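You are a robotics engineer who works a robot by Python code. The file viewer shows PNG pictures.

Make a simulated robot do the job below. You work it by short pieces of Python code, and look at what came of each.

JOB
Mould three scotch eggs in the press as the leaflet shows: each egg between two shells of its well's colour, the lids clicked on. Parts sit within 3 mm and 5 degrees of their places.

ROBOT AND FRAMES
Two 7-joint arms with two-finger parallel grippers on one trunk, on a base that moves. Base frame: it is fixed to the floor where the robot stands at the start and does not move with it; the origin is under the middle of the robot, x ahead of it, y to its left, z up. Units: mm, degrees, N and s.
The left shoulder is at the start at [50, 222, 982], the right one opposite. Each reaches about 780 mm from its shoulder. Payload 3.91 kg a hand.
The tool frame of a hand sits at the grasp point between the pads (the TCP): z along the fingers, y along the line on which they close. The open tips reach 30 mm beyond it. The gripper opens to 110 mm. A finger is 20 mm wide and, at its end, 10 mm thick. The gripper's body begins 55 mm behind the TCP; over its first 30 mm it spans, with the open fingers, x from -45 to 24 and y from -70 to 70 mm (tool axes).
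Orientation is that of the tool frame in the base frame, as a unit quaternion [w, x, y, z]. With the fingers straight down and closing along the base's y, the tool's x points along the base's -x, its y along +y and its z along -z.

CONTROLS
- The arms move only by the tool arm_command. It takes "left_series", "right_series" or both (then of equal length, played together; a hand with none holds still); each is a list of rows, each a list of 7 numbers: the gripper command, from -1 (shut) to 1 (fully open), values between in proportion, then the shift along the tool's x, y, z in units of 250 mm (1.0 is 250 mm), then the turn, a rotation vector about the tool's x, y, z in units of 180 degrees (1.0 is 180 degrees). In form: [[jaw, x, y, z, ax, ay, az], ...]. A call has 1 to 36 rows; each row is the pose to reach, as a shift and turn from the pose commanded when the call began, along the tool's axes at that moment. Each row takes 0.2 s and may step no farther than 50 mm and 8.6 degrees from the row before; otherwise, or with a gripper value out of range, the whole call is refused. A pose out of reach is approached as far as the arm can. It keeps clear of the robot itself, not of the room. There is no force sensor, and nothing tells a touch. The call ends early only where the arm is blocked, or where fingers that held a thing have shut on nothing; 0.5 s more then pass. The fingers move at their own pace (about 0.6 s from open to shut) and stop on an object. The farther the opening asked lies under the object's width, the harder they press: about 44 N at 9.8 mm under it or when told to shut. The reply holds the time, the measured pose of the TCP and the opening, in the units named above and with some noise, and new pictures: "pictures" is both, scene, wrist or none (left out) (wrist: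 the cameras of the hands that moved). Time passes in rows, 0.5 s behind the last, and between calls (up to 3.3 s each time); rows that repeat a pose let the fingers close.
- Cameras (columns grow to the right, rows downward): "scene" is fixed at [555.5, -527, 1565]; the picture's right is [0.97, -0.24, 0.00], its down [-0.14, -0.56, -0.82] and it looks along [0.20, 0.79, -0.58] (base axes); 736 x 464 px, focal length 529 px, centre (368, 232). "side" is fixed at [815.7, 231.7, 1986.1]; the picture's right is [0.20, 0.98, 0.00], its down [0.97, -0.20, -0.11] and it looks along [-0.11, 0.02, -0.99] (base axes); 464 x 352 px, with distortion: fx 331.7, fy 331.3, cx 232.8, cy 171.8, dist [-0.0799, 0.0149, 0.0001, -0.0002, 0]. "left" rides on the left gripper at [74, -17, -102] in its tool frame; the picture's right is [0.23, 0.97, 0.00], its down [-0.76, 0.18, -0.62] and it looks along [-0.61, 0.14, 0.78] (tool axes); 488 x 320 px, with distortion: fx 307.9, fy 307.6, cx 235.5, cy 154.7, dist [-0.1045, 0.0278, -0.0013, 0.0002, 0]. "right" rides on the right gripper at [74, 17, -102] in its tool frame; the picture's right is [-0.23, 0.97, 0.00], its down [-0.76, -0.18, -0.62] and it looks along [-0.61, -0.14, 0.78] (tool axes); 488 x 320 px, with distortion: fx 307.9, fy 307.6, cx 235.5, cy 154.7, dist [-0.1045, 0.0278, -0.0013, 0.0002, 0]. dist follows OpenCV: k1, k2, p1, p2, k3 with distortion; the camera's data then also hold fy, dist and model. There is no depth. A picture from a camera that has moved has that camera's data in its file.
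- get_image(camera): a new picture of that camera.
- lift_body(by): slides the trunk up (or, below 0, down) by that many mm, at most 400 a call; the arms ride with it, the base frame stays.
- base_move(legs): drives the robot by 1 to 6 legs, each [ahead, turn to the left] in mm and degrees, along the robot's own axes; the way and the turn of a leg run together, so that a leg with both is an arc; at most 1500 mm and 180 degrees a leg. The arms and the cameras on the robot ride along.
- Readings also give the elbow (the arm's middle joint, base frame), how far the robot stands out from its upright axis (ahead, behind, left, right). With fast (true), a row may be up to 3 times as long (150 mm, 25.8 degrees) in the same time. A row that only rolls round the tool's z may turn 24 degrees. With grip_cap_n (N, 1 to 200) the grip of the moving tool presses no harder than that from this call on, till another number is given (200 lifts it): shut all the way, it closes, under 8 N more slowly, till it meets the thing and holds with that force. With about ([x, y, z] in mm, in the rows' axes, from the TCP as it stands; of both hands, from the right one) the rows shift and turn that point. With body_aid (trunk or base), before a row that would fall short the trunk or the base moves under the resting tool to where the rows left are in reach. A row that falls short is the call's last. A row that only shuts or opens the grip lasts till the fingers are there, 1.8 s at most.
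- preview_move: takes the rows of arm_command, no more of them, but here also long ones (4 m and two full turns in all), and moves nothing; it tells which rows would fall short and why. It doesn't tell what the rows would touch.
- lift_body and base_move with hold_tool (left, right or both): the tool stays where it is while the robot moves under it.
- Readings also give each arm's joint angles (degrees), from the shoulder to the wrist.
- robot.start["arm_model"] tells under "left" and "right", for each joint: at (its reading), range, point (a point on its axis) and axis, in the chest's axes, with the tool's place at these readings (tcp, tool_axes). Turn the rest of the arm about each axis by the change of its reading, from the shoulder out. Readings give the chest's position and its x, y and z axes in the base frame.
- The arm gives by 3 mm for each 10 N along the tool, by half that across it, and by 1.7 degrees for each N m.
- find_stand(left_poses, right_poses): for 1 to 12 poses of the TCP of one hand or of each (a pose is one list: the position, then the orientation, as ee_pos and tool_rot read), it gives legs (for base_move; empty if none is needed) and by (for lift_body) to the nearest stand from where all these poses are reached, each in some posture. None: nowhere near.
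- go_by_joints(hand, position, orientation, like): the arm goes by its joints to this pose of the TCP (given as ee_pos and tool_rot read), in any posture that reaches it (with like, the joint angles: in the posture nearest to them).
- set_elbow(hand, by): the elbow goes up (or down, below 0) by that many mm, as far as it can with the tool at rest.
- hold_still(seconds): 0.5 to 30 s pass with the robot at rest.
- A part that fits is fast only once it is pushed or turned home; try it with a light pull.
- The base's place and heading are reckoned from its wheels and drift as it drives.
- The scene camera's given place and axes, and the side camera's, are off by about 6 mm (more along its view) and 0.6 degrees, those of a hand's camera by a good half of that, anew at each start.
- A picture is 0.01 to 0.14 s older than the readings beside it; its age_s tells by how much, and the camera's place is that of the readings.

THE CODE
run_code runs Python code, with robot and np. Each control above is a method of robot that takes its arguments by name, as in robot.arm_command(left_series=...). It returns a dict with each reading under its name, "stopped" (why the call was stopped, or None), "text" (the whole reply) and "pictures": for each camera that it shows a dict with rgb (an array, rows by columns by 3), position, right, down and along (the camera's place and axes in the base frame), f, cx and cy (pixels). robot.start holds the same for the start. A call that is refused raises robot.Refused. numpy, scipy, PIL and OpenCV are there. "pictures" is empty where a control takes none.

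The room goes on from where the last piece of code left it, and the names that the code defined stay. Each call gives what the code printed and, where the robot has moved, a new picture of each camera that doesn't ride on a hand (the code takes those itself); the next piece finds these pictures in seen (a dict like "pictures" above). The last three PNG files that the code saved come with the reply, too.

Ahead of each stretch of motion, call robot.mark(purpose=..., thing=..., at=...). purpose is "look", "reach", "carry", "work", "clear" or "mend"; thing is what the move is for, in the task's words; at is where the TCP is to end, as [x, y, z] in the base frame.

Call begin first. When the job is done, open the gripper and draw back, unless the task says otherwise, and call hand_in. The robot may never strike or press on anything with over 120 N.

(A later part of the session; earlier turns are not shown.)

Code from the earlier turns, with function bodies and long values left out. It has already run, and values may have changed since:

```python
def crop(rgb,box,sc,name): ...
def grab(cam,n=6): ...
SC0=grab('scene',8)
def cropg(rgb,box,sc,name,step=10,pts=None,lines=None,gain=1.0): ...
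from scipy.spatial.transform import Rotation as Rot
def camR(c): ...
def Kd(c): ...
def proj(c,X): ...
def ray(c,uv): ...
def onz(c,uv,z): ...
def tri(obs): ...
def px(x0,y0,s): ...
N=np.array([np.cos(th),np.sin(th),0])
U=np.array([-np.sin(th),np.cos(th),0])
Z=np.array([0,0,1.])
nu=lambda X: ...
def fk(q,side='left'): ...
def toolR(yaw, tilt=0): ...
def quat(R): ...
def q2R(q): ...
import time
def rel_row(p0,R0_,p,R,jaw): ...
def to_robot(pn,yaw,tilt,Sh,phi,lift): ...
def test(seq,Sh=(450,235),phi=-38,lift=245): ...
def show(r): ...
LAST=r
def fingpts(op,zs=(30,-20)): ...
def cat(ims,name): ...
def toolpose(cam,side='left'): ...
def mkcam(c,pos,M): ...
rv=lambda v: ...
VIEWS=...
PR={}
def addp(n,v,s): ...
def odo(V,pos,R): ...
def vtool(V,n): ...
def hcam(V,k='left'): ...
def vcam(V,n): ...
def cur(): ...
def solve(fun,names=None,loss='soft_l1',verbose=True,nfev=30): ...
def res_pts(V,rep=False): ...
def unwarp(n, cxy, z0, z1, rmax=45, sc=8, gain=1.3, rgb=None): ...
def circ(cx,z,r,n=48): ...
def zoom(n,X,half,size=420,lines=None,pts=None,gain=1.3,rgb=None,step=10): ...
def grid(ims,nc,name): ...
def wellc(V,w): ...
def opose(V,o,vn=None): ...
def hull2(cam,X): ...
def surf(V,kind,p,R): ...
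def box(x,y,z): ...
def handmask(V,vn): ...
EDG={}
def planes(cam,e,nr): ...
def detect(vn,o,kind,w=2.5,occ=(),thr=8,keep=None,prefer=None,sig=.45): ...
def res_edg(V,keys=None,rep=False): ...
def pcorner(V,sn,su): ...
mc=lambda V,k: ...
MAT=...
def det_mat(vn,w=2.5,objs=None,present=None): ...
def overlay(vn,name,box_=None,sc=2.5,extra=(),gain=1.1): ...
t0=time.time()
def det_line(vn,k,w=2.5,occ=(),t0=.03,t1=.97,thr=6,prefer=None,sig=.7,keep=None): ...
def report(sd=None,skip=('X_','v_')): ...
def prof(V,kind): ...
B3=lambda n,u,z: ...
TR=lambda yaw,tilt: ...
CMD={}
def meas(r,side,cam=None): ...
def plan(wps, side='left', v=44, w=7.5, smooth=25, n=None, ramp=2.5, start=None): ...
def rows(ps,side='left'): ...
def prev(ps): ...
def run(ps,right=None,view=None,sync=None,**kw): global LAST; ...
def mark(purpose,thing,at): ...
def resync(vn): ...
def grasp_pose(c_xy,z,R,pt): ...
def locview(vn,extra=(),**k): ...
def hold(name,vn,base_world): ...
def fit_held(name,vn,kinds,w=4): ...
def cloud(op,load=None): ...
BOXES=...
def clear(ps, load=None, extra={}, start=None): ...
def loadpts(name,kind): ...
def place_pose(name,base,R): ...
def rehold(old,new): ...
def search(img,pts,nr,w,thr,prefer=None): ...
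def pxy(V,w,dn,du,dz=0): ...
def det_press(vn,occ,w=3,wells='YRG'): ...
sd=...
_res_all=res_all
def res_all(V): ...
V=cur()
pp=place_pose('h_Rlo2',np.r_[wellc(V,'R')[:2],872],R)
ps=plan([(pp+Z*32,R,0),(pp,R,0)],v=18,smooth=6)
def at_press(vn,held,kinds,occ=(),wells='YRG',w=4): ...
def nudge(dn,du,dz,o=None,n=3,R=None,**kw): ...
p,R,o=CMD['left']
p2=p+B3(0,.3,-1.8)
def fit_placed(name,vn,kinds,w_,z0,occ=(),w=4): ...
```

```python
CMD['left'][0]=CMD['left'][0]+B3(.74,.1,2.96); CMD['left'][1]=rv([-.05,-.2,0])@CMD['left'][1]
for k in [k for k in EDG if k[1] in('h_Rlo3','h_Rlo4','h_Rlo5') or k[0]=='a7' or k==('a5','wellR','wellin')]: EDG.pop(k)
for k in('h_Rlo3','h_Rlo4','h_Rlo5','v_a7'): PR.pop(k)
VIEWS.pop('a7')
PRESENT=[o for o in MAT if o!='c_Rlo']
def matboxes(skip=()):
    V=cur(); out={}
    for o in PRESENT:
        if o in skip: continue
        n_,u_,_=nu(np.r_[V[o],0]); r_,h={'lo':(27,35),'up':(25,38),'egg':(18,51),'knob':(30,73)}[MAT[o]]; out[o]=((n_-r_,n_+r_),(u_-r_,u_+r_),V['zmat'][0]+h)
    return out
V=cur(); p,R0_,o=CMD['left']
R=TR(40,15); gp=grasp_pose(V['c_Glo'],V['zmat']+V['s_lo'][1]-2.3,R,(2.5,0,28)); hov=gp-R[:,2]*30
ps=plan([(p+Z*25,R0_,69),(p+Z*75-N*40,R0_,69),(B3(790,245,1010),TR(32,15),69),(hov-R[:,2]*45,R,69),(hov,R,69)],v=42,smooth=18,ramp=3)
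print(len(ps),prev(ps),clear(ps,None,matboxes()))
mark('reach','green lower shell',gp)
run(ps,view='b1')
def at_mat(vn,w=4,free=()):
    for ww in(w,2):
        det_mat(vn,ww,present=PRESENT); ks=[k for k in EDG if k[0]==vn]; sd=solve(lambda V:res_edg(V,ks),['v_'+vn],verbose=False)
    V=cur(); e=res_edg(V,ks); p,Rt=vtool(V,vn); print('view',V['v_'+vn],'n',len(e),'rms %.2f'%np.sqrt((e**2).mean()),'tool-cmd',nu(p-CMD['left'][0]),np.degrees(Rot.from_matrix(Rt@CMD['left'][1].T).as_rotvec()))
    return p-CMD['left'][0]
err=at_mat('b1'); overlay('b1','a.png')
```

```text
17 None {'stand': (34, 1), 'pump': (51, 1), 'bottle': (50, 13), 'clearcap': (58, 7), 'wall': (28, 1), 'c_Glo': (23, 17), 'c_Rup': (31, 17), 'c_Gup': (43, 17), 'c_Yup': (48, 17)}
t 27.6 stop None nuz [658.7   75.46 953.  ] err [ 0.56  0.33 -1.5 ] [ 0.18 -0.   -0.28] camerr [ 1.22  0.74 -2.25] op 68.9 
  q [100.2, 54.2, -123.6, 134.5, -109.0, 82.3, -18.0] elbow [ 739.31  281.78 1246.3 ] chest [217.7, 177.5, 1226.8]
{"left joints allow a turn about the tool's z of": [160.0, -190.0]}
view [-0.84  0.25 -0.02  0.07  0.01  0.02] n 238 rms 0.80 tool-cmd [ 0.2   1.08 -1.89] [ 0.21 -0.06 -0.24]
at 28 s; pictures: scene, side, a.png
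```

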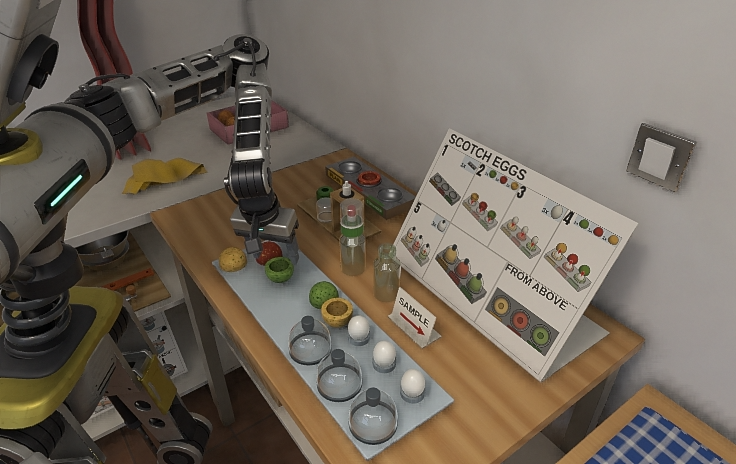

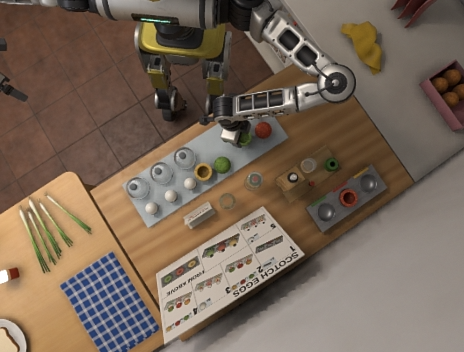

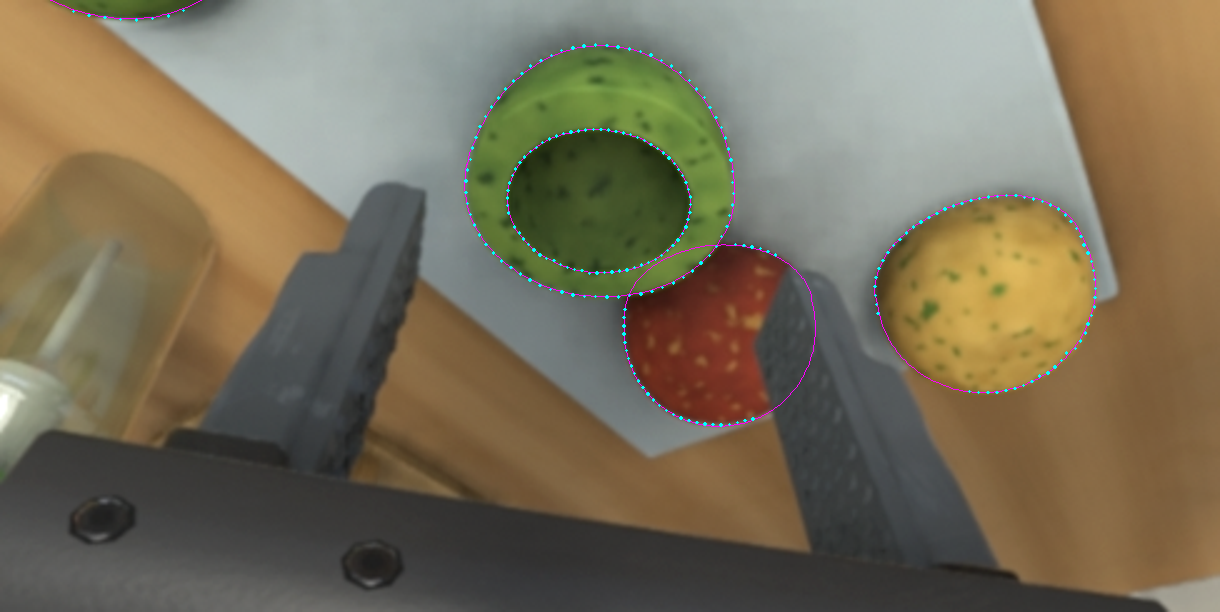

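```python
def pick(tag,o,gp,R,err,op,kinds,pre,**kw):
    tgt=gp-.5*err
    run(plan([(tgt,R,op)],v=16),view=tag+'2',**kw)
    e=at_mat(tag+'2'); res=tgt+e-gp; print('residual (tool axes)',R.T@res)
    if np.linalg.norm(res)>4: raise RuntimeError('off')
    p2=tgt-res*.9
    run([(p2,R,pre),(p2,R,0)] if np.linalg.norm(res)>.5 else [(tgt,R,0)],view=tag+'3')
    PRESENT.remove(o); V=cur(); nm='h_'+o[2:]; hold(nm,tag+'3',np.r_[V[o],V['zmat']]); fit_held(nm,tag+'3',kinds); overlay(tag+'3','a.png')
pick('b','c_Glo',gp,R,err,69,['lo','loin'],64)
V=cur(); p0_=CMD['left'][0]; Rp=TR(0,15); pp=place_pose('h_Glo',np.r_[wellc(V,'G')[:2],865.],Rp)
ps=plan([(p0_+Z*80,R,0),(B3(790,235,1035),TR(25,15),0),(B3(930,235,1030),TR(8,15),0),(pp+Z*70,Rp,0),(pp+Z*36,Rp,0)],v=42,smooth=18,ramp=3.5)
print(len(ps),prev(ps+[(pp,Rp,0)]),clear(ps+[(pp,Rp,0)],loadpts('h_Glo','lo'),matboxes()))
```

```text
t 29.1 stop None nuz [664.08  79.24 925.9 ] err [ 0.09 -0.34 -0.56] [ 0.09 -0.06 -0.29] camerr [ 1.12  0.15 -2.07] op 68.9 
  q [96.3, 54.2, -125.5, 131.9, -113.9, 79.5, -18.2] elbow [ 742.97  280.43 1238.5 ] chest [217.7, 177.5, 1226.8]
{"left joints allow a turn about the tool's z of": [160.0, -200.0]}
view [-0.36  0.08  0.31 -0.06 -0.01 -0.05] n 227 rms 0.95 tool-cmd [ 0.3   0.11 -1.01] [-0.   -0.12 -0.34]
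residual (tool axes) [ 0.14 -0.45  0.03]
t 30.2 stop None nuz [663.97  80.58 925.  ] err [-0.02  1.   -1.46] [ 0.09 -0.06 -0.29] camerr [ 0.82  0.25 -2.59] op 56.2 
  q [96.1, 54.2, -125.5, 131.9, -114.0, 79.5, -18.1] elbow [ 740.87  280.83 1234.5 ] chest [217.7, 177.5, 1226.8]
{"left joints allow a turn about the tool's z of": [160.0, -200.0]}
('b3', 'h_Glo', 'lo') 53 mean -0.04 rms 0.41
('b3', 'h_Glo', 'loin') 68 mean 0.07 rms 0.20
h_Glo [  1.9    4.18 -58.93   0.15   0.3 ] +- [0.11 0.14 0.12 0.14 0.18] base [667.7   83.39 865.5 ] axis tilt n,u (deg) [ 0.22 -0.25]
18 None {'stand': (10, 19), 'pump': (11, 19), 'bottle': (53, 3), 'clearcap': (57, 12), 'wall': (47, 17), 'c_Rup': (14, 1), 'c_Gup': (36, 1), 'c_Yup': (39, 1)}
at 30 s; pictures: scene, side, a.png
```

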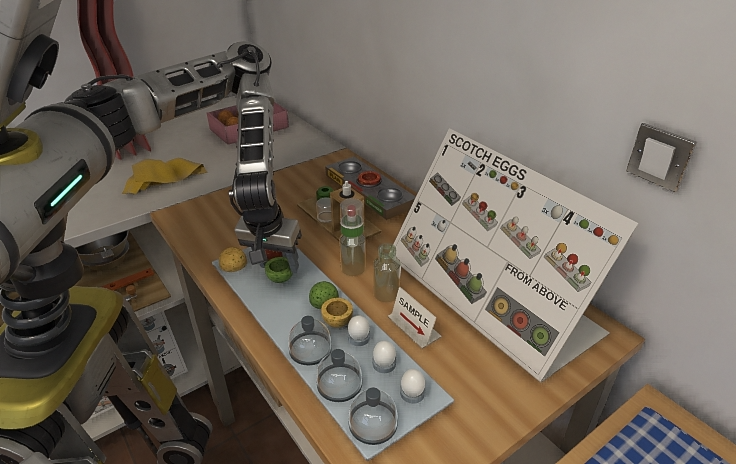

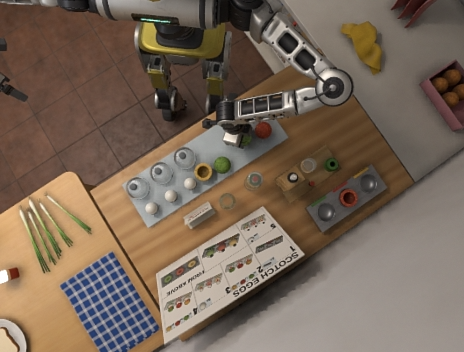

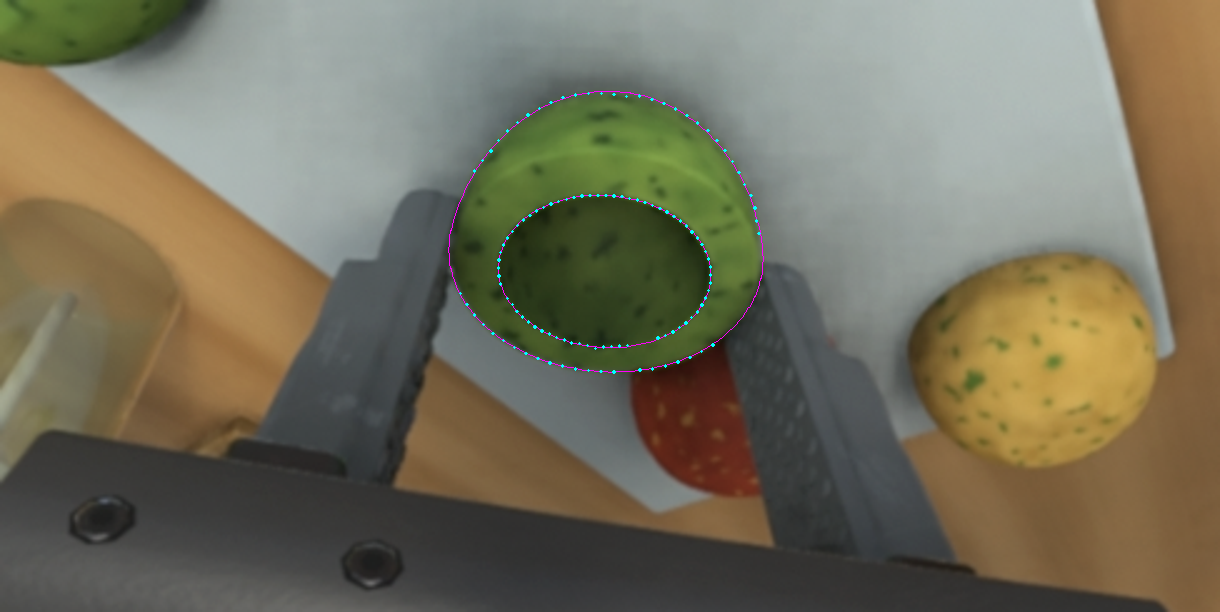

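```python
def wire(x,y,z):
    Bx=box(x,y,z); return [Bx[[i,j]] for i in range(8) for j in range(i+1,8) if bin(i^j).count('1')==1]
p,Rt=vtool(V,'l'); cam=vcam(V,'sc')
ln=[proj(cam,w_@Rt.T+p) for w_ in wire((58,104),(-38,4),(-88,-140))+wire((-45,24),(-70,70),(-55,-85))]
i1=cropg(SC0['rgb'],(120,130,260,270),5,None,lines=ln,gain=1.6)
p,Rt=vtool(V,'b3'); ln=[proj(cam,w_@Rt.T+p) for w_ in wire((58,104),(-38,4),(-88,-140))]
cat([i1,cropg(seen['scene']['rgb'],(220,180,320,300),6,None,lines=ln,gain=1.8)],'a.png')
for yw in (0,-10,-15,-20):
    Rp=TR(yw,15); pp=place_pose('h_Glo',np.r_[wellc(V,'G')[:2],865.],Rp)
    ps=plan([(p0_+Z*80,R,0),(B3(790,235,1035),TR(20,15),0),(B3(930,235,1030),TR(yw+8,15),0),(pp+Z*70,Rp,0),(pp+Z*36,Rp,0)],v=42,smooth=18,ramp=3.5)
    print(yw,len(ps),prev(ps+[(pp,Rp,0)]),clear(ps+[(pp,Rp,0)],loadpts('h_Glo','lo')))
```

```text
0 18 None {'stand': (10, 19), 'pump': (11, 19), 'bottle': (53, 3), 'clearcap': (57, 12), 'wall': (47, 17)}
-10 18 None {'stand': (10, 19), 'pump': (22, 19), 'bottle': (53, 3), 'clearcap': (57, 12), 'wall': (40, 19)}
-15 18 None {'stand': (15, 19), 'pump': (34, 19), 'bottle': (53, 3), 'clearcap': (57, 12), 'wall': (34, 18)}
-20 19 None {'stand': (24, 20), 'pump': (45, 11), 'bottle': (53, 3), 'clearcap': (57, 13), 'wall': (29, 19)}
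at 30 s; pictures: scene, side, a.png
```

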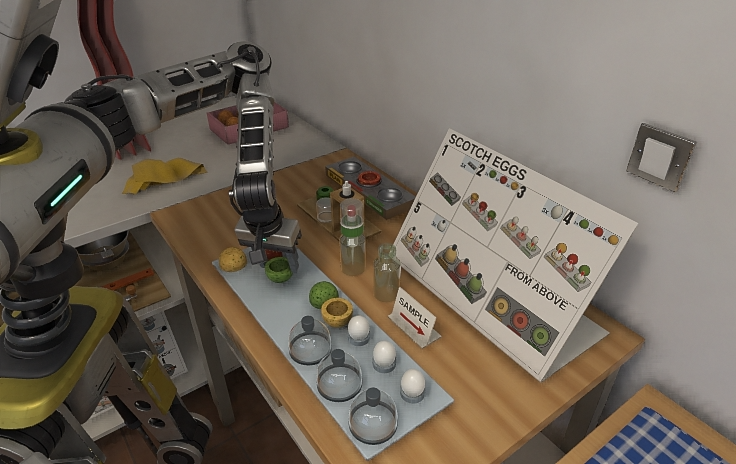

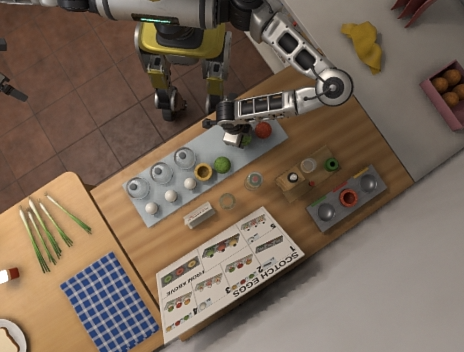

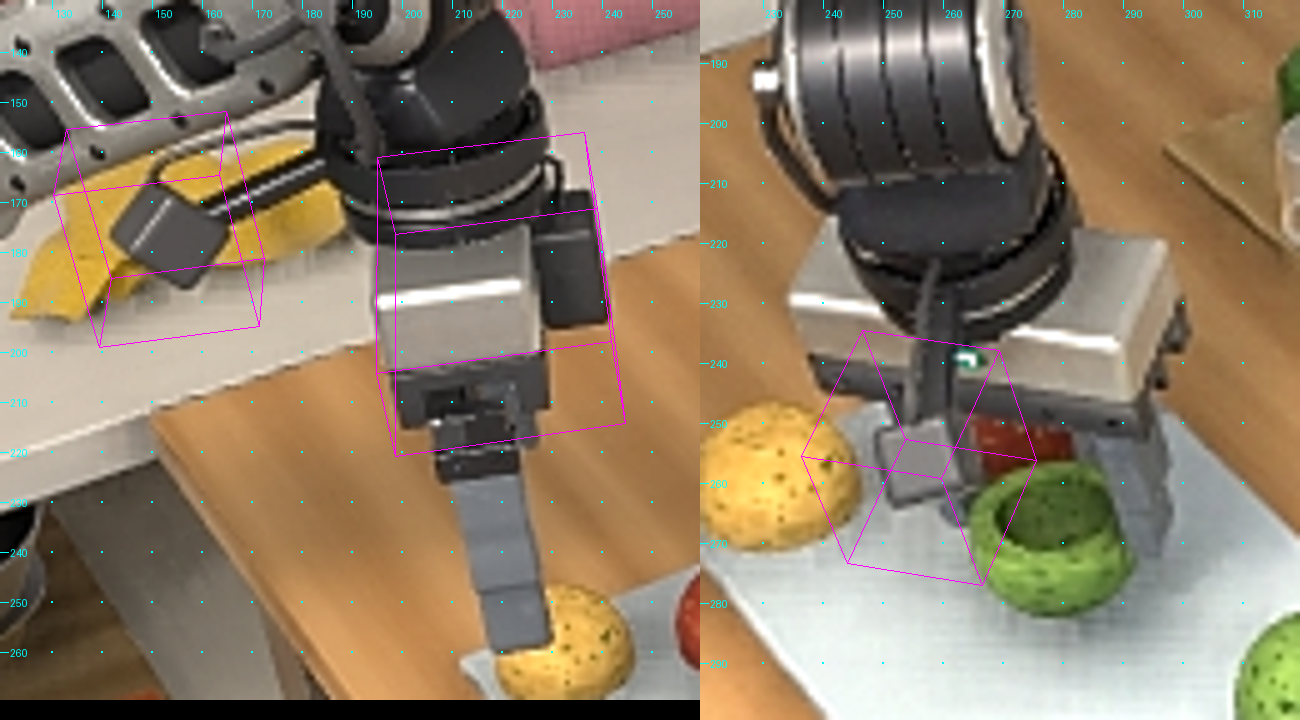

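```python
_cloud=cloud
def cloud(op,load=None):
    C=_cloud(op); m=C[:,0]>55; c0=np.array([81,-18,-113.]); C[m]=c0+(C[m]-c0)*[.72,.7,.65]; return C
Rp=TR(-10,15); pp=place_pose('h_Glo',np.r_[wellc(V,'G')[:2],867.],Rp)
ps=plan([(p0_+Z*80,R,0),(B3(790,235,1030),TR(20,15),0),(B3(930,235,1025),TR(-2,15),0),(pp+Z*68,Rp,0),(pp+Z*30,Rp,0)],v=42,smooth=18,ramp=3.5)
mark('carry','green lower shell',pp)
run(ps,view='b4')
PLACED=[('p_Rlo','lo')]
rehold('h_Glo','h_Glo2'); at_press('b4','h_Glo2',['lo','loin'],PLACED,wells='YG')
overlay('b4','a.png',(0,0,488,200),2.8)
```

```text
t 34.2 stop None nuz [1026.85  179.17  955.1 ] err [ 2.69  1.12 -0.84] [ 0.05 -0.02  0.23] camerr [ 2.58 -0.01 -1.55] op 56.1 
  q [96.0, 59.9, -122.8, 55.4, -77.5, 55.6, -155.9] elbow [ 733.83  306.67 1234.3 ] chest [217.7, 177.6, 1227.2]
{"left joints allow a turn about the tool's z of": [10.0, -330.0]}
('b4', 'h_Glo2', 'lo') 50 mean -0.04 rms 0.53
('b4', 'h_Glo2', 'loin') 65 mean 0.05 rms 0.16
h_Glo2 [  1.98   4.13 -59.12  -0.02   0.14] +- [0.12 0.15 0.13 0.14 0.19] base [1031.29  178.18  895.62] axis tilt n,u (deg) [ 0.12 -0.23]
view [-1.65 -0.51 -0.18 -0.15  0.05  0.09] [0.15 0.12 0.27 0.07 0.08 0.06] n 47 rms 1.40 tool-cmd [ 0.91  0.69 -1.37]
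held rel. well G [0.81 0.54 9.34] z 895.43 tilt [ 0.23 -0.11]
at 34 s; pictures: scene, side, a.png
```

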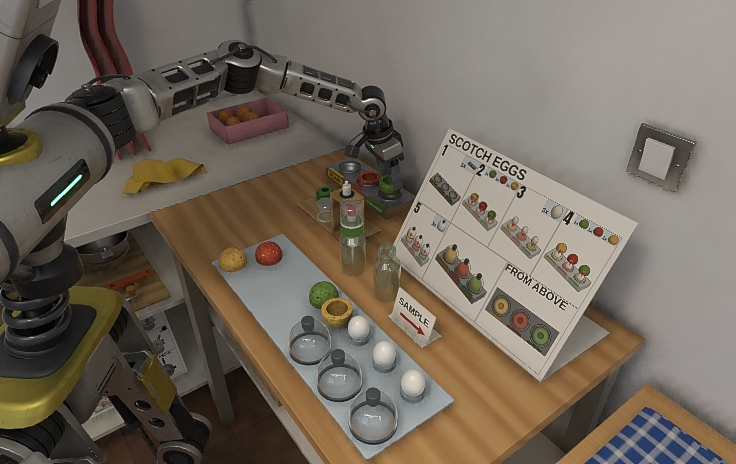

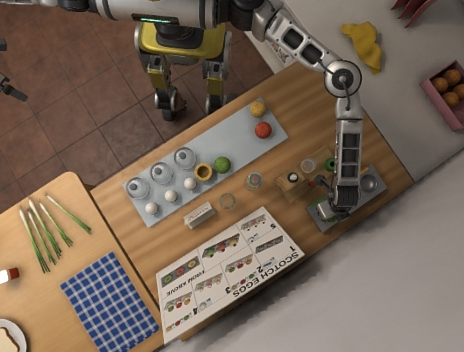

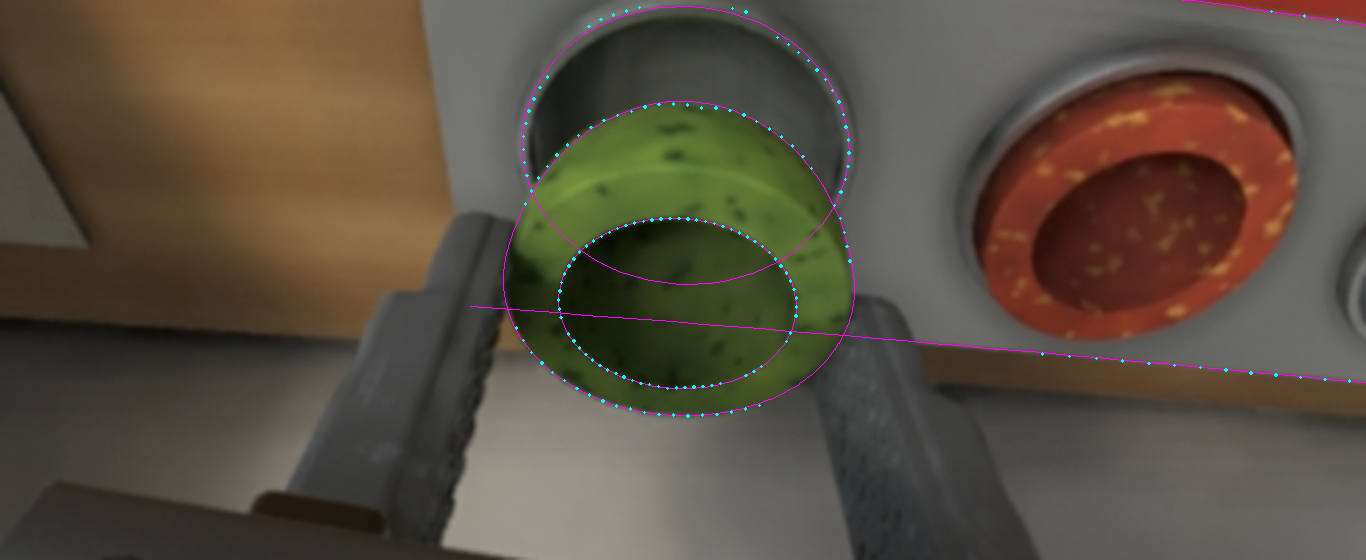

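```python
_det_press=det_press
RIMS=['p_Rlo']
def det_press(vn,occ,w=3,wells='YRG'):
    _det_press(vn,occ,w,wells); det_line(vn,'pr',w,occ)
    for o in RIMS: detect(vn,o,'loin',w,[x for x in occ if x[0]!=o],prefer=(1,1,.5),thr=4)
def heldrel(held,vn,w_): V=cur(); return nu(opose(V,held,vn)[0]-wellc(V,w_)*[1,1,0])
nudge(-.9,-.4,-28.6,n=5,view='b5')
at_press('b5',None,None,PLACED+[('h_Glo2','lo')],wells='Y'); d=heldrel('h_Glo2','b5','G'); print(d)
if np.hypot(d[0],d[1])<1.6 and d[2]<869:
    p,R,o=CMD['left']; mark('clear','green lower shell',p+Z*60)
    run([(p,R,69)],view='b6')
    addp('p_Glo',np.r_[wellc(cur(),'G')[:2],864.5,0,0],[3,3,4,5,5]); PLACED.append(('p_Glo','lo'))
    at_press('b6',None,None,occ=PLACED,wells='Y'); fit_placed('p_Glo','b6',['lo','loin'],'G',864.5)
    overlay('b6','a.png',(0,0,488,200),2.8)
else: overlay('b5','a.png',(0,0,488,200),2.8)
```

```text
t 35.5 stop None nuz [1023.84  179.19  926.  ] err [ 0.58  1.54 -1.34] [ 0.05 -0.02  0.23] camerr [ 1.45  0.89 -1.58] op 56.1 
  q [91.3, 58.6, -122.1, 53.3, -76.3, 52.2, -156.5] elbow [ 734.31  304.11 1219.1 ] chest [217.7, 177.6, 1227.2]
{"left joints allow a turn about the tool's z of": [10.0, -330.0]}
view [-0.4  -0.56 -0.33 -0.07 -0.01 -0.11] [0.09 0.1  0.11 0.06 0.07 0.05] n 94 rms 0.59 tool-cmd [ 0.44  0.84 -1.79]
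[ -0.48   0.34 866.42]
t 36.1 stop None nuz [1023.62  179.17  925.9 ] err [ 0.36  1.52 -1.44] [ 0.11 -0.12 -0.11] camerr [ 1.13  1.04 -2.06] op 69.4 
  q [91.3, 58.7, -122.0, 53.3, -76.2, 52.1, -156.9] elbow [ 734.31  304.11 1219.1 ] chest [217.7, 177.5, 1227.2]
{"left joints allow a turn about the tool's z of": [10.0, -330.0]}
view [-0.32 -0.61 -0.19 -0.07 -0.   -0.1 ] [0.09 0.1  0.12 0.06 0.07 0.05] n 99 rms 0.61 tool-cmd [ 0.22  0.83 -1.94]
('b6', 'p_Glo', 'lo') 39 mean 0.09 rms 0.49
('b6', 'p_Glo', 'loin') 66 mean -0.04 rms 0.23
p_Glo rel. well [  0.47   0.22 -21.8 ] z 864.3 tilt [-0.54  0.09] +- [0.24 0.13 0.18 0.18 0.17]
at 36 s; pictures: scene, side, a.png
```

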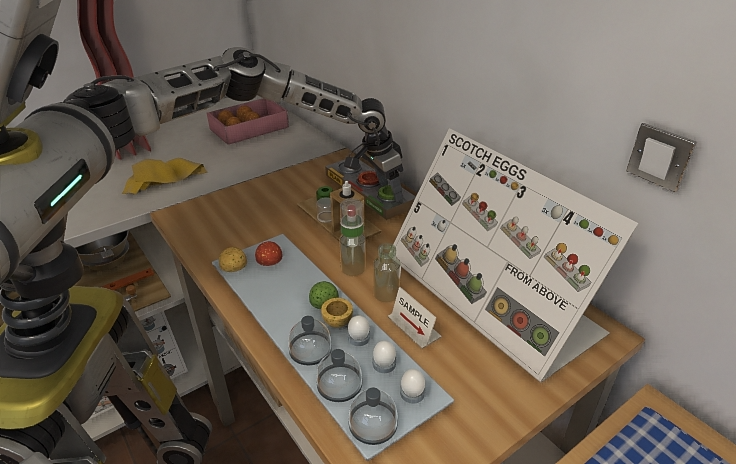

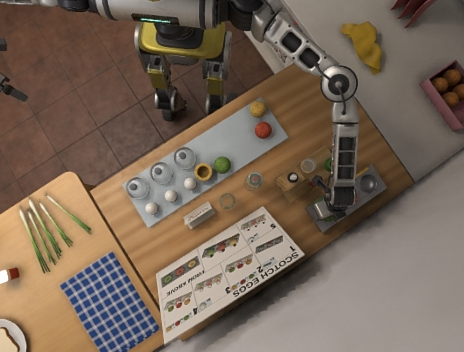

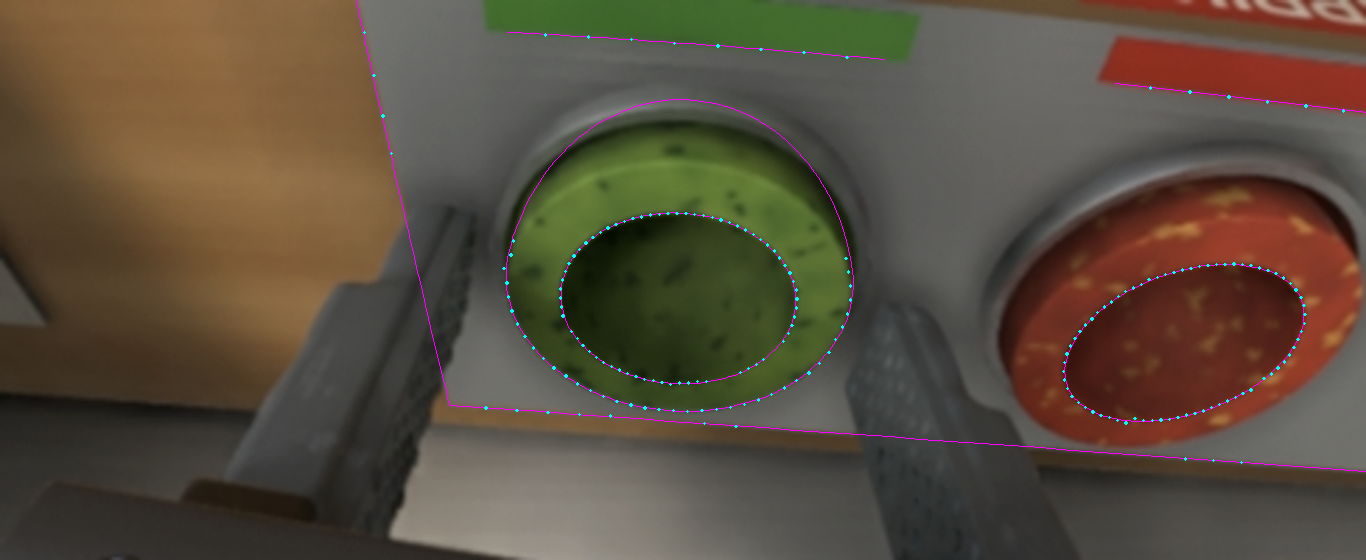

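```python
RIMS.append('p_Glo')
CMD['left'][0]=CMD['left'][0]+B3(.4,.7,-1.5)
V=cur(); p,R0_,o=CMD['left']
R=TR(56,15); gp=grasp_pose(V['c_Ylo'],V['zmat']+V['s_lo'][1]-2.3,R,(2.5,0,28)); hov=gp-R[:,2]*30
ps=plan([(p+Z*45,R0_,69),(B3(960,150,1075),TR(5,15),69),(B3(830,50,1105),TR(28,15),69),(B3(720,-55,1085),TR(48,15),69),(hov-R[:,2]*45,R,69),(hov,R,69)],v=42,smooth=18,ramp=3)
pv,cl=prev(ps+[(gp,R,69)]),clear(ps+[(gp,R,69)],None,matboxes(['c_Ylo'])); print(len(ps),pv,cl)
def okpath(pv,cl,m=18): assert pv is None and all(v[0]>=m for k,v in cl.items() if k in BOXES)
okpath(pv,cl)
mark('reach','yellow lower shell',gp)
run(ps,view='c1'); err=at_mat('c1'); overlay('c1','a.png')
```

```text
19 None {'stand': (26, 1), 'pump': (30, 1), 'bottle': (33, 11), 'bottle2': (29, 20), 'sample': (42, 20), 'wall': (40, 1), 'c_Gup': (15, 20), 'c_e1': (4, 20), 'c_k1': (4, 19), 'c_k2': (55, 20)}
t 40.3 stop None nuz [ 686.91 -100.55  954.2 ] err [-0.15 -0.19 -0.3 ] [ 0.32 -0.4   0.13] camerr [ 0.48 -0.59 -0.41] op 69.4 
  q [101.3, 19.5, -122.2, 93.5, -84.3, 76.1, -14.1] elbow [ 718.55  107.39 1273.4 ] chest [217.7, 177.6, 1227.3]
{"left joints allow a turn about the tool's z of": [150.0, -190.0]}
view [-0.35 -0.01  0.13  0.04  0.05 -0.26] n 252 rms 0.89 tool-cmd [-0.16 -0.27 -0.23] [ 0.26 -0.33 -0.21]
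at 40 s; pictures: scene, side, a.png
```

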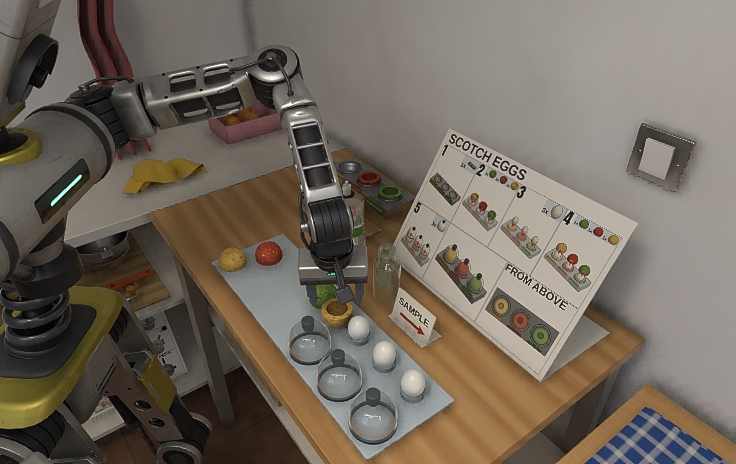

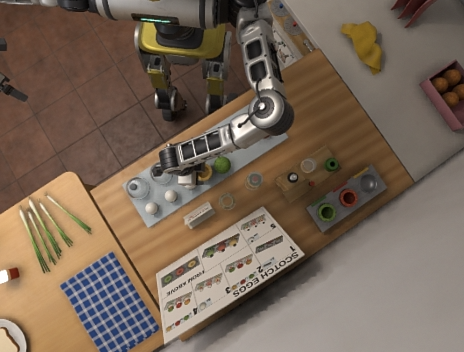

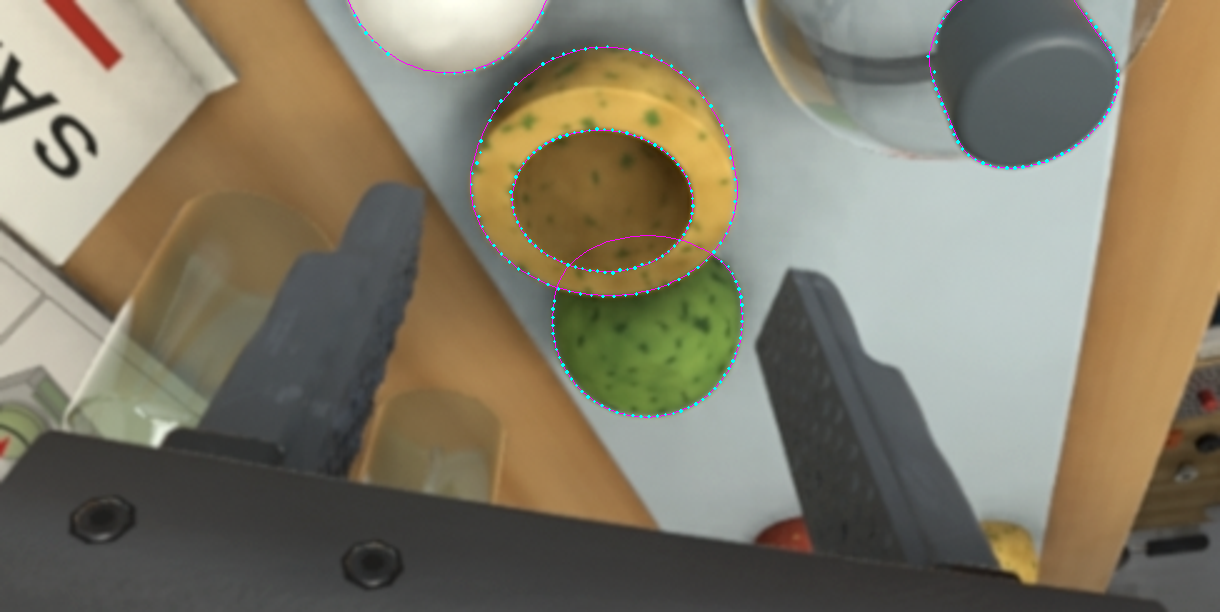

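```python
CMD['left'][1]=rv([.15,-.18,-.15])@CMD['left'][1]
pick('c','c_Ylo',gp,R,err,69,['lo','loin'],64)
assert 54<LAST['left_opening']<59
V=cur(); p0_=CMD['left'][0]; Rp=TR(22,15); pp=place_pose('h_Ylo',np.r_[wellc(V,'Y')[:2],867.],Rp)
ps=plan([(p0_+Z*90,R,0),(B3(725,-45,1105),TR(50,15),0),(B3(840,120,1115),TR(38,15),0),(pp+Z*85-N*25-U*35,Rp,0),(pp+Z*30,Rp,0)],v=42,smooth=22,ramp=3.5)
pv,cl=prev(ps+[(pp,Rp,0)]),clear(ps+[(pp,Rp,0)],loadpts('h_Ylo','lo')); print(len(ps),pv,cl); okpath(pv,cl)
mark('carry','yellow lower shell',pp)
run(ps,view='c4')
rehold('h_Ylo','h_Ylo2'); at_press('c4','h_Ylo2',['lo','loin'],PLACED,wells='Y')
overlay('c4','b.png',(0,0,488,200),2.8)
```

```text
t 41.6 stop None nuz [690.3  -92.32 926.3 ] err [-1.18  1.47  0.67] [-0.07  0.49 -0.09] camerr [-0.47  1.25  0.22] op 69.4 
  q [98.0, 20.1, -123.7, 92.5, -86.7, 73.4, -14.6] elbow [ 718.99  110.66 1254.6 ] chest [217.7, 177.5, 1227.3]
{"left joints allow a turn about the tool's z of": [150.0, -190.0]}
view [ 0.3  -0.76 -0.62 -0.01 -0.03 -0.35] n 244 rms 1.24 tool-cmd [-0.84  0.54 -0.18] [-0.09  0.4  -0.42]
residual (tool axes) [-0.12  1.    0.09]
t 43.0 stop None nuz [690.67 -94.08 926.5 ] err [-1.49  0.31  0.81] [-0.19  0.25 -0.03] camerr [1.03 1.35 0.39] op 57.2 
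  q [98.0, 20.1, -123.6, 92.4, -86.6, 73.4, -14.7] elbow [ 718.99  110.66 1254.6 ] chest [217.7, 177.5, 1227.3]
{"left joints allow a turn about the tool's z of": [150.0, -190.0]}
('c3', 'h_Ylo', 'lo') 49 mean -0.02 rms 0.39
('c3', 'h_Ylo', 'loin') 66 mean 0.03 rms 0.21
h_Ylo [  0.45   4.33 -60.5    0.29   0.17] +- [0.11 0.15 0.12 0.14 0.2 ] base [693.96 -89.7  865.79] axis tilt n,u (deg) [ 0.05 -0.33]
22 None {'stand': (49, 15), 'pump': (26, 14), 'bottle': (13, 9), 'bottle2': (30, 1), 'sample': (47, 1), 'wall': (27, 22)}
Traceback (most recent call last):
  File "code35", line 7, in <module>
    pv,cl=prev(ps+[(pp,Rp,0)]),clear(ps+[(pp,Rp,0)],loadpts('h_Ylo','lo')); print(len(ps),pv,cl); okpath(pv,cl)
                                                                                                  ~~~~~~^^^^^^^
  File "code34", line 8, in okpath
    def okpath(pv,cl,m=18): assert pv is None and all(v[0]>=m for k,v in cl.items() if k in BOXES)
                                   ^^^^^^^^^^^^^^^^^^^^^^^^^^^^^^^^^^^^^^^^^^^^^^^^^^^^^^^^^^^^^^^
AssertionError
at 43 s; pictures: scene, side, a.png
```

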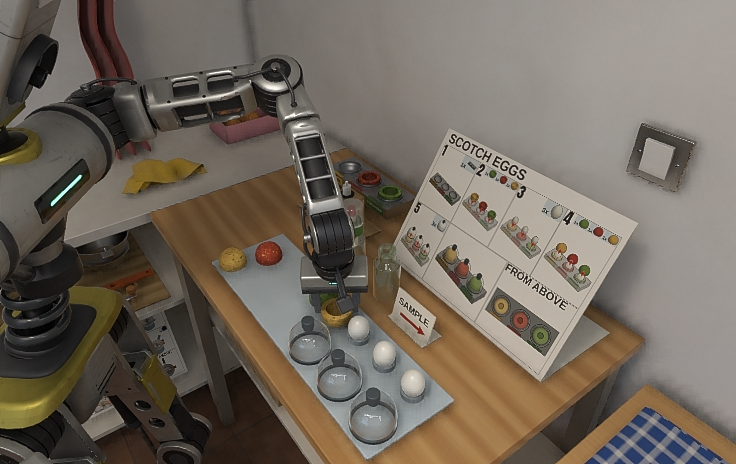

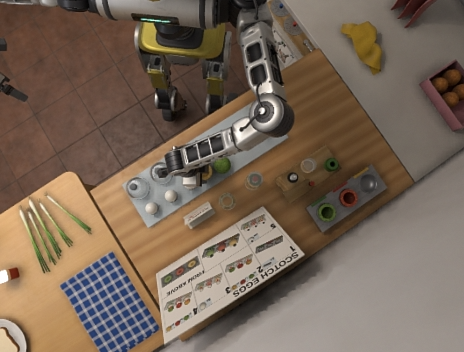

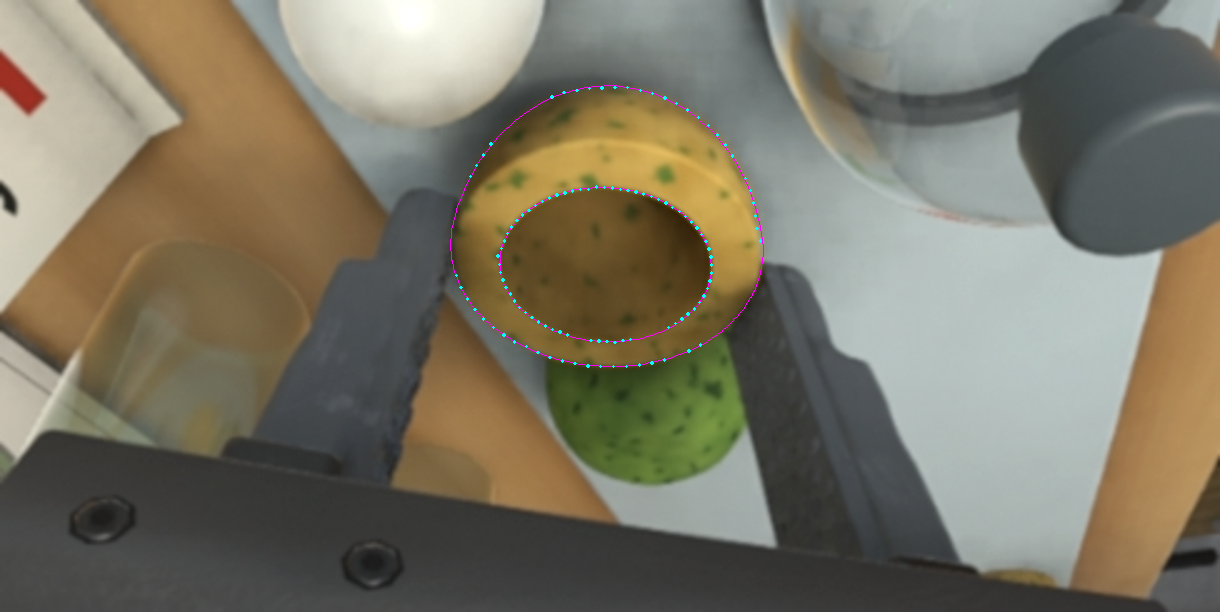

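```python
Rp=TR(15,15); pp=place_pose('h_Ylo',np.r_[wellc(V,'Y')[:2],866.],Rp)
ps=plan([(p0_+Z*80,R,0),(B3(705,75,1030),TR(48,15),0),(B3(815,250,1030),TR(32,15),0),(pp+Z*75-N*15-U*8,Rp,0),(pp+Z*31,Rp,0)],v=42,smooth=22,ramp=3.5)
pv,cl=prev(ps+[(pp,Rp,0)]),clear(ps+[(pp,Rp,0)],loadpts('h_Ylo','lo'),matboxes()); print(len(ps),pv,cl); okpath(pv,cl)
mark('carry','yellow lower shell',pp)
run(ps,view='c4')
rehold('h_Ylo','h_Ylo2'); at_press('c4','h_Ylo2',['lo','loin'],PLACED,wells='Y')
overlay('c4','b.png',(0,0,488,200),2.8)
```

```text
21 None {'stand': (42, 12), 'pump': (43, 11), 'bottle': (26, 8), 'bottle2': (30, 1), 'sample': (47, 1), 'clearcap': (50, 14), 'gcap': (53, 17), 'wall': (34, 21), 'c_Gup': (13, 1), 'c_e1': (5, 1), 'c_k1': (3, 1), 'c_k2': (59, 1)}
t 47.6 stop None nuz [1024.6  355.5  955.6] err [ 0.25  2.35 -1.89] [ 0.01 -0.01 -0.13] camerr [-0.19  1.62 -2.35] op 57.2 
  q [95.3, 74.7, -120.9, 50.1, -79.7, 58.3, -149.9] elbow [ 703.6   377.03 1225.2 ] chest [217.9, 177.5, 1226.9]
{"left joints allow a turn about the tool's z of": [20.0, -320.0]}
('c4', 'h_Ylo2', 'lo') 55 mean -0.06 rms 0.43
('c4', 'h_Ylo2', 'loin') 63 mean 0.07 rms 0.17
h_Ylo2 [  0.46   3.6  -60.16  -0.15   0.04] +- [0.11 0.15 0.12 0.13 0.2 ] base [1028.11  356.21  895.23] axis tilt n,u (deg) [-0.16  0.2 ]
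view [-1.39 -1.63  0.84  0.01  0.04 -0.1 ] [0.11 0.1  0.15 0.07 0.07 0.06] n 82 rms 0.73 tool-cmd [-1.87  0.99 -1.27]
held rel. well Y [-2.53  0.71  9.97] z 896.07 tilt [-0.12  0.17]
at 48 s; pictures: scene, side, b.png
```

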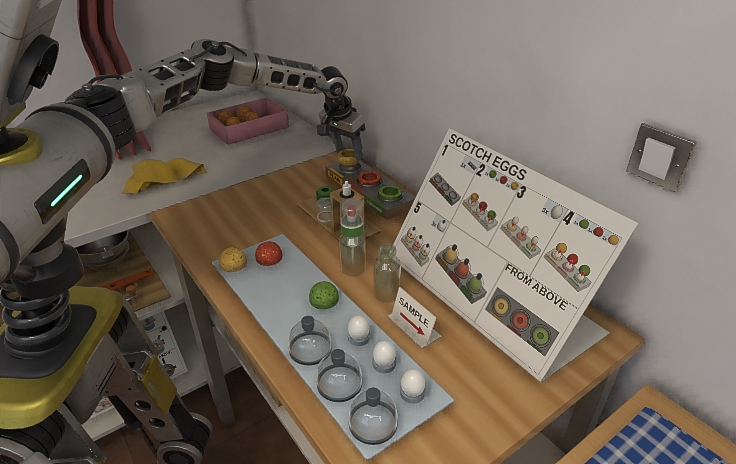

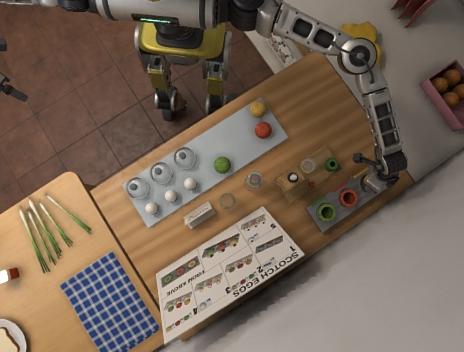

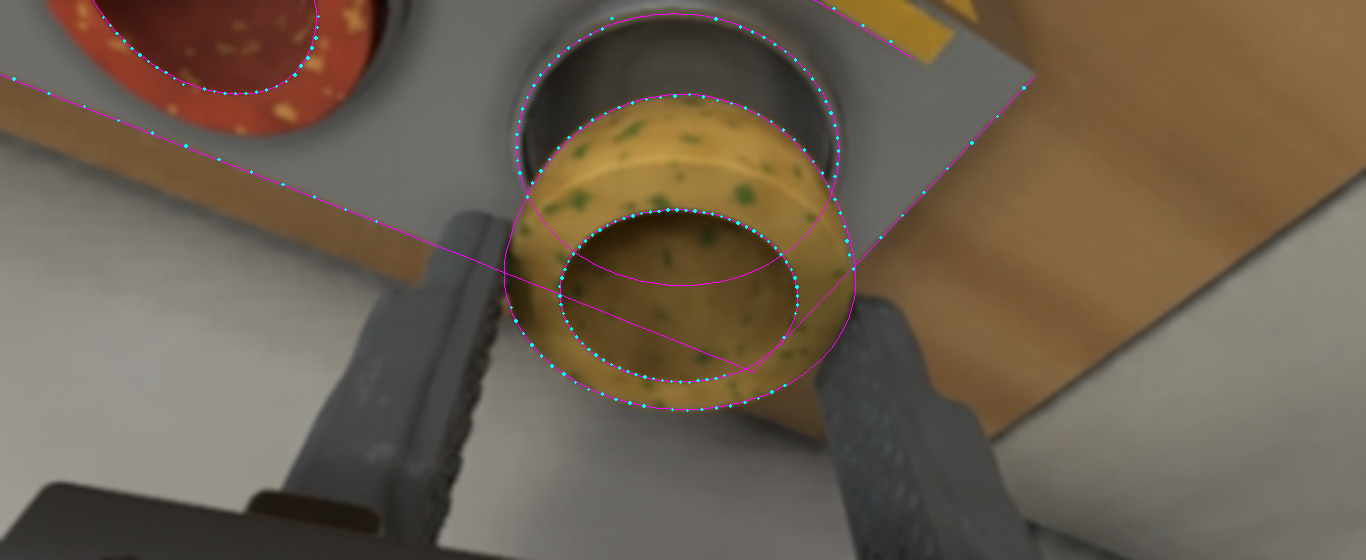

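```python
nudge(2.2,-.6,-30.2,n=5,view='c5')
at_press('c5',None,None,PLACED+[('h_Ylo2','lo')],wells=''); d=heldrel('h_Ylo2','c5','Y'); print(d)
if np.hypot(d[0],d[1])<1.6 and d[2]<868.5:
    p,R,o=CMD['left']; mark('clear','yellow lower shell',p+Z*60)
    run([(p,R,69)],view='c6')
    addp('p_Ylo',np.r_[wellc(cur(),'Y')[:2],864.5,0,0],[3,3,4,5,5]); PLACED.append(('p_Ylo','lo'))
    at_press('c6',None,None,occ=PLACED,wells=''); fit_placed('p_Ylo','c6',['lo','loin'],'Y',864.5)
    overlay('c6','a.png',(0,0,488,200),2.8)
else: overlay('c5','a.png',(0,0,488,200),2.8)
```

```text
t 48.9 stop None nuz [1024.38  353.33  926.9 ] err [-2.17  0.78 -0.39] [ 0.1   0.02 -0.  ] camerr [-2.36 -1.25 -1.62] op 57.2 
  q [88.5, 71.8, -120.4, 46.2, -74.9, 53.9, -151.5] elbow [ 711.21  368.3  1213.  ] chest [217.3, 177.3, 1227.0]
{"left joints allow a turn about the tool's z of": [20.0, -320.0]}
view [ 0.07 -0.71 -0.2   0.06  0.06 -0.03] [0.11 0.07 0.13 0.07 0.07 0.06] n 61 rms 0.90 tool-cmd [-2.46 -0.91 -1.2 ]
[ -0.98  -1.68 865.94]
at 49 s; pictures: scene, side, a.png
```

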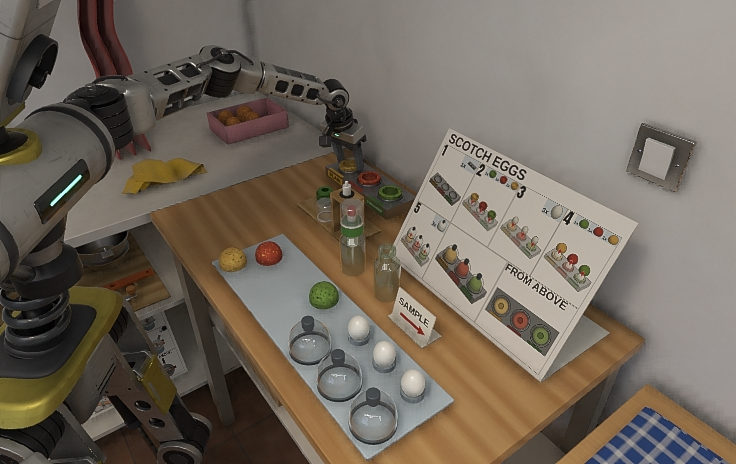

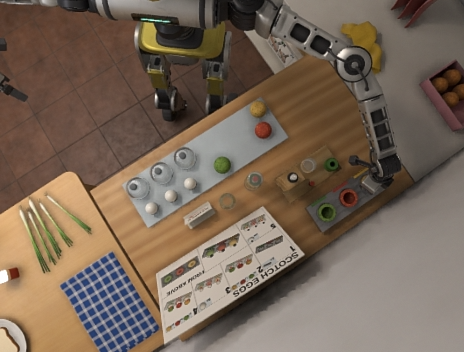

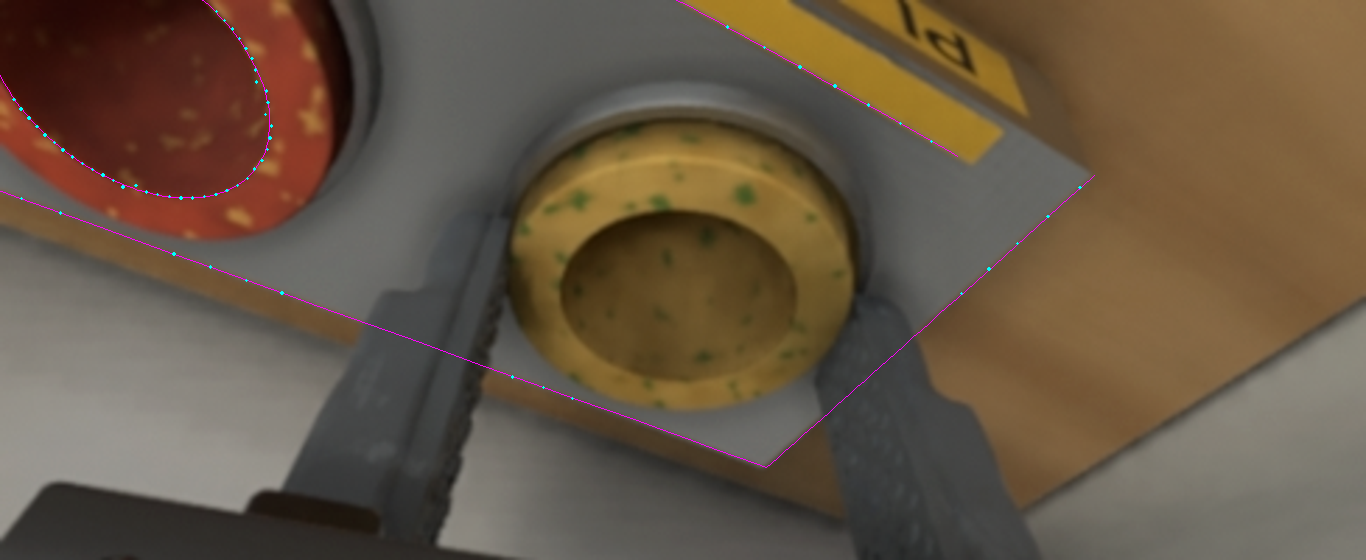

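```python
p,R,o=CMD['left']; p2=p+B3(.9,1.4,-.3)
run([(p2,R,0)],view='c5b'); at_press('c5b',None,None,PLACED+[('h_Ylo2','lo')],wells=''); d=heldrel('h_Ylo2','c5b','Y'); print(d)
assert np.hypot(d[0],d[1])<1.6
mark('clear','yellow lower shell',p+Z*60)
run([(p2,R,69)],view='c6')
addp('p_Ylo',np.r_[wellc(cur(),'Y')[:2],864.5,0,0],[3,3,4,5,5]); PLACED.append(('p_Ylo','lo'))
at_press('c6',None,None,occ=PLACED,wells=''); fit_placed('p_Ylo','c6',['lo','loin'],'Y',864.5)
overlay('c6','a.png',(0,0,488,200),2.8)
RIMS.append('p_Ylo')
t0=time.time(); sd=solve(res_all,nfev=6); report(sd); print(time.time()-t0)
V=cur()
for k in PR:
    if k.startswith('v_'): print(k,V[k])
```

```text
t 49.5 stop None nuz [1024.53  353.7   926.9 ] err [-2.92 -0.25 -0.09] [-0.32  0.26 -0.18] camerr [-3.32 -1.12 -0.88] op 57.2 
  q [87.9, 71.4, -120.0, 45.0, -73.8, 54.3, -152.7] elbow [ 709.4   366.98 1212.6 ] chest [216.8, 178.3, 1227.4]
{"left joints allow a turn about the tool's z of": [20.0, -330.0]}
view [ 0.4  -1.22 -0.38  0.07  0.07 -0.06] [0.11 0.07 0.14 0.07 0.06 0.06] n 62 rms 0.76 tool-cmd [-3.2  -1.97 -0.86]
[ -1.17  -1.56 865.96]
Traceback (most recent call last):
  File "code38", line 4, in <module>
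    assert np.hypot(d[0],d[1])<1.6
           ^^^^^^^^^^^^^^^^^^^^^^^
AssertionError
at 49 s; pictures: scene, side
```

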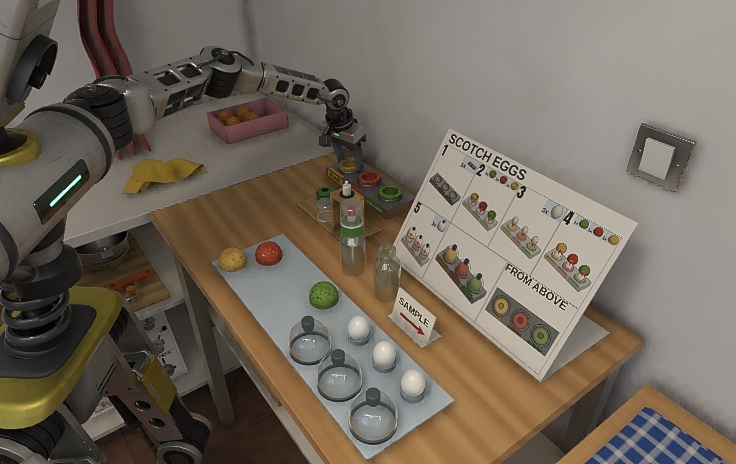

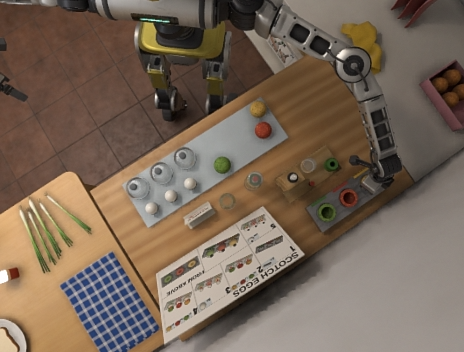

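```python
p,R,o=CMD['left']; p2=p+B3(.8,1.,.5)
run([(p2,R,0)],view='c5c'); at_press('c5c',None,None,PLACED+[('h_Ylo2','lo')],wells=''); d=heldrel('h_Ylo2','c5c','Y'); print(d)
overlay('c5c','a.png',(0,0,488,200),2.8,extra=[('wellY','wellin'),('h_Ylo2','loin')])
```

```text
t 50.0 stop None nuz [1025.36  353.37  927.7 ] err [-2.89 -1.58  0.21] [-0.39  0.47 -0.17] camerr [-2.52 -2.27 -0.41] op 57.2 
  q [87.7, 71.1, -119.8, 44.3, -73.2, 54.7, -153.4] elbow [ 711.59  363.84 1209.  ] chest [216.7, 178.3, 1227.3]
{"left joints allow a turn about the tool's z of": [20.0, -330.0]}
view [-0.5  -1.15 -0.67  0.08  0.08 -0.08] [0.11 0.07 0.14 0.07 0.07 0.06] n 61 rms 0.82 tool-cmd [-3.59 -2.81 -0.77]
[ -1.05  -1.43 866.53]
at 50 s; pictures: scene, side, a.png
```

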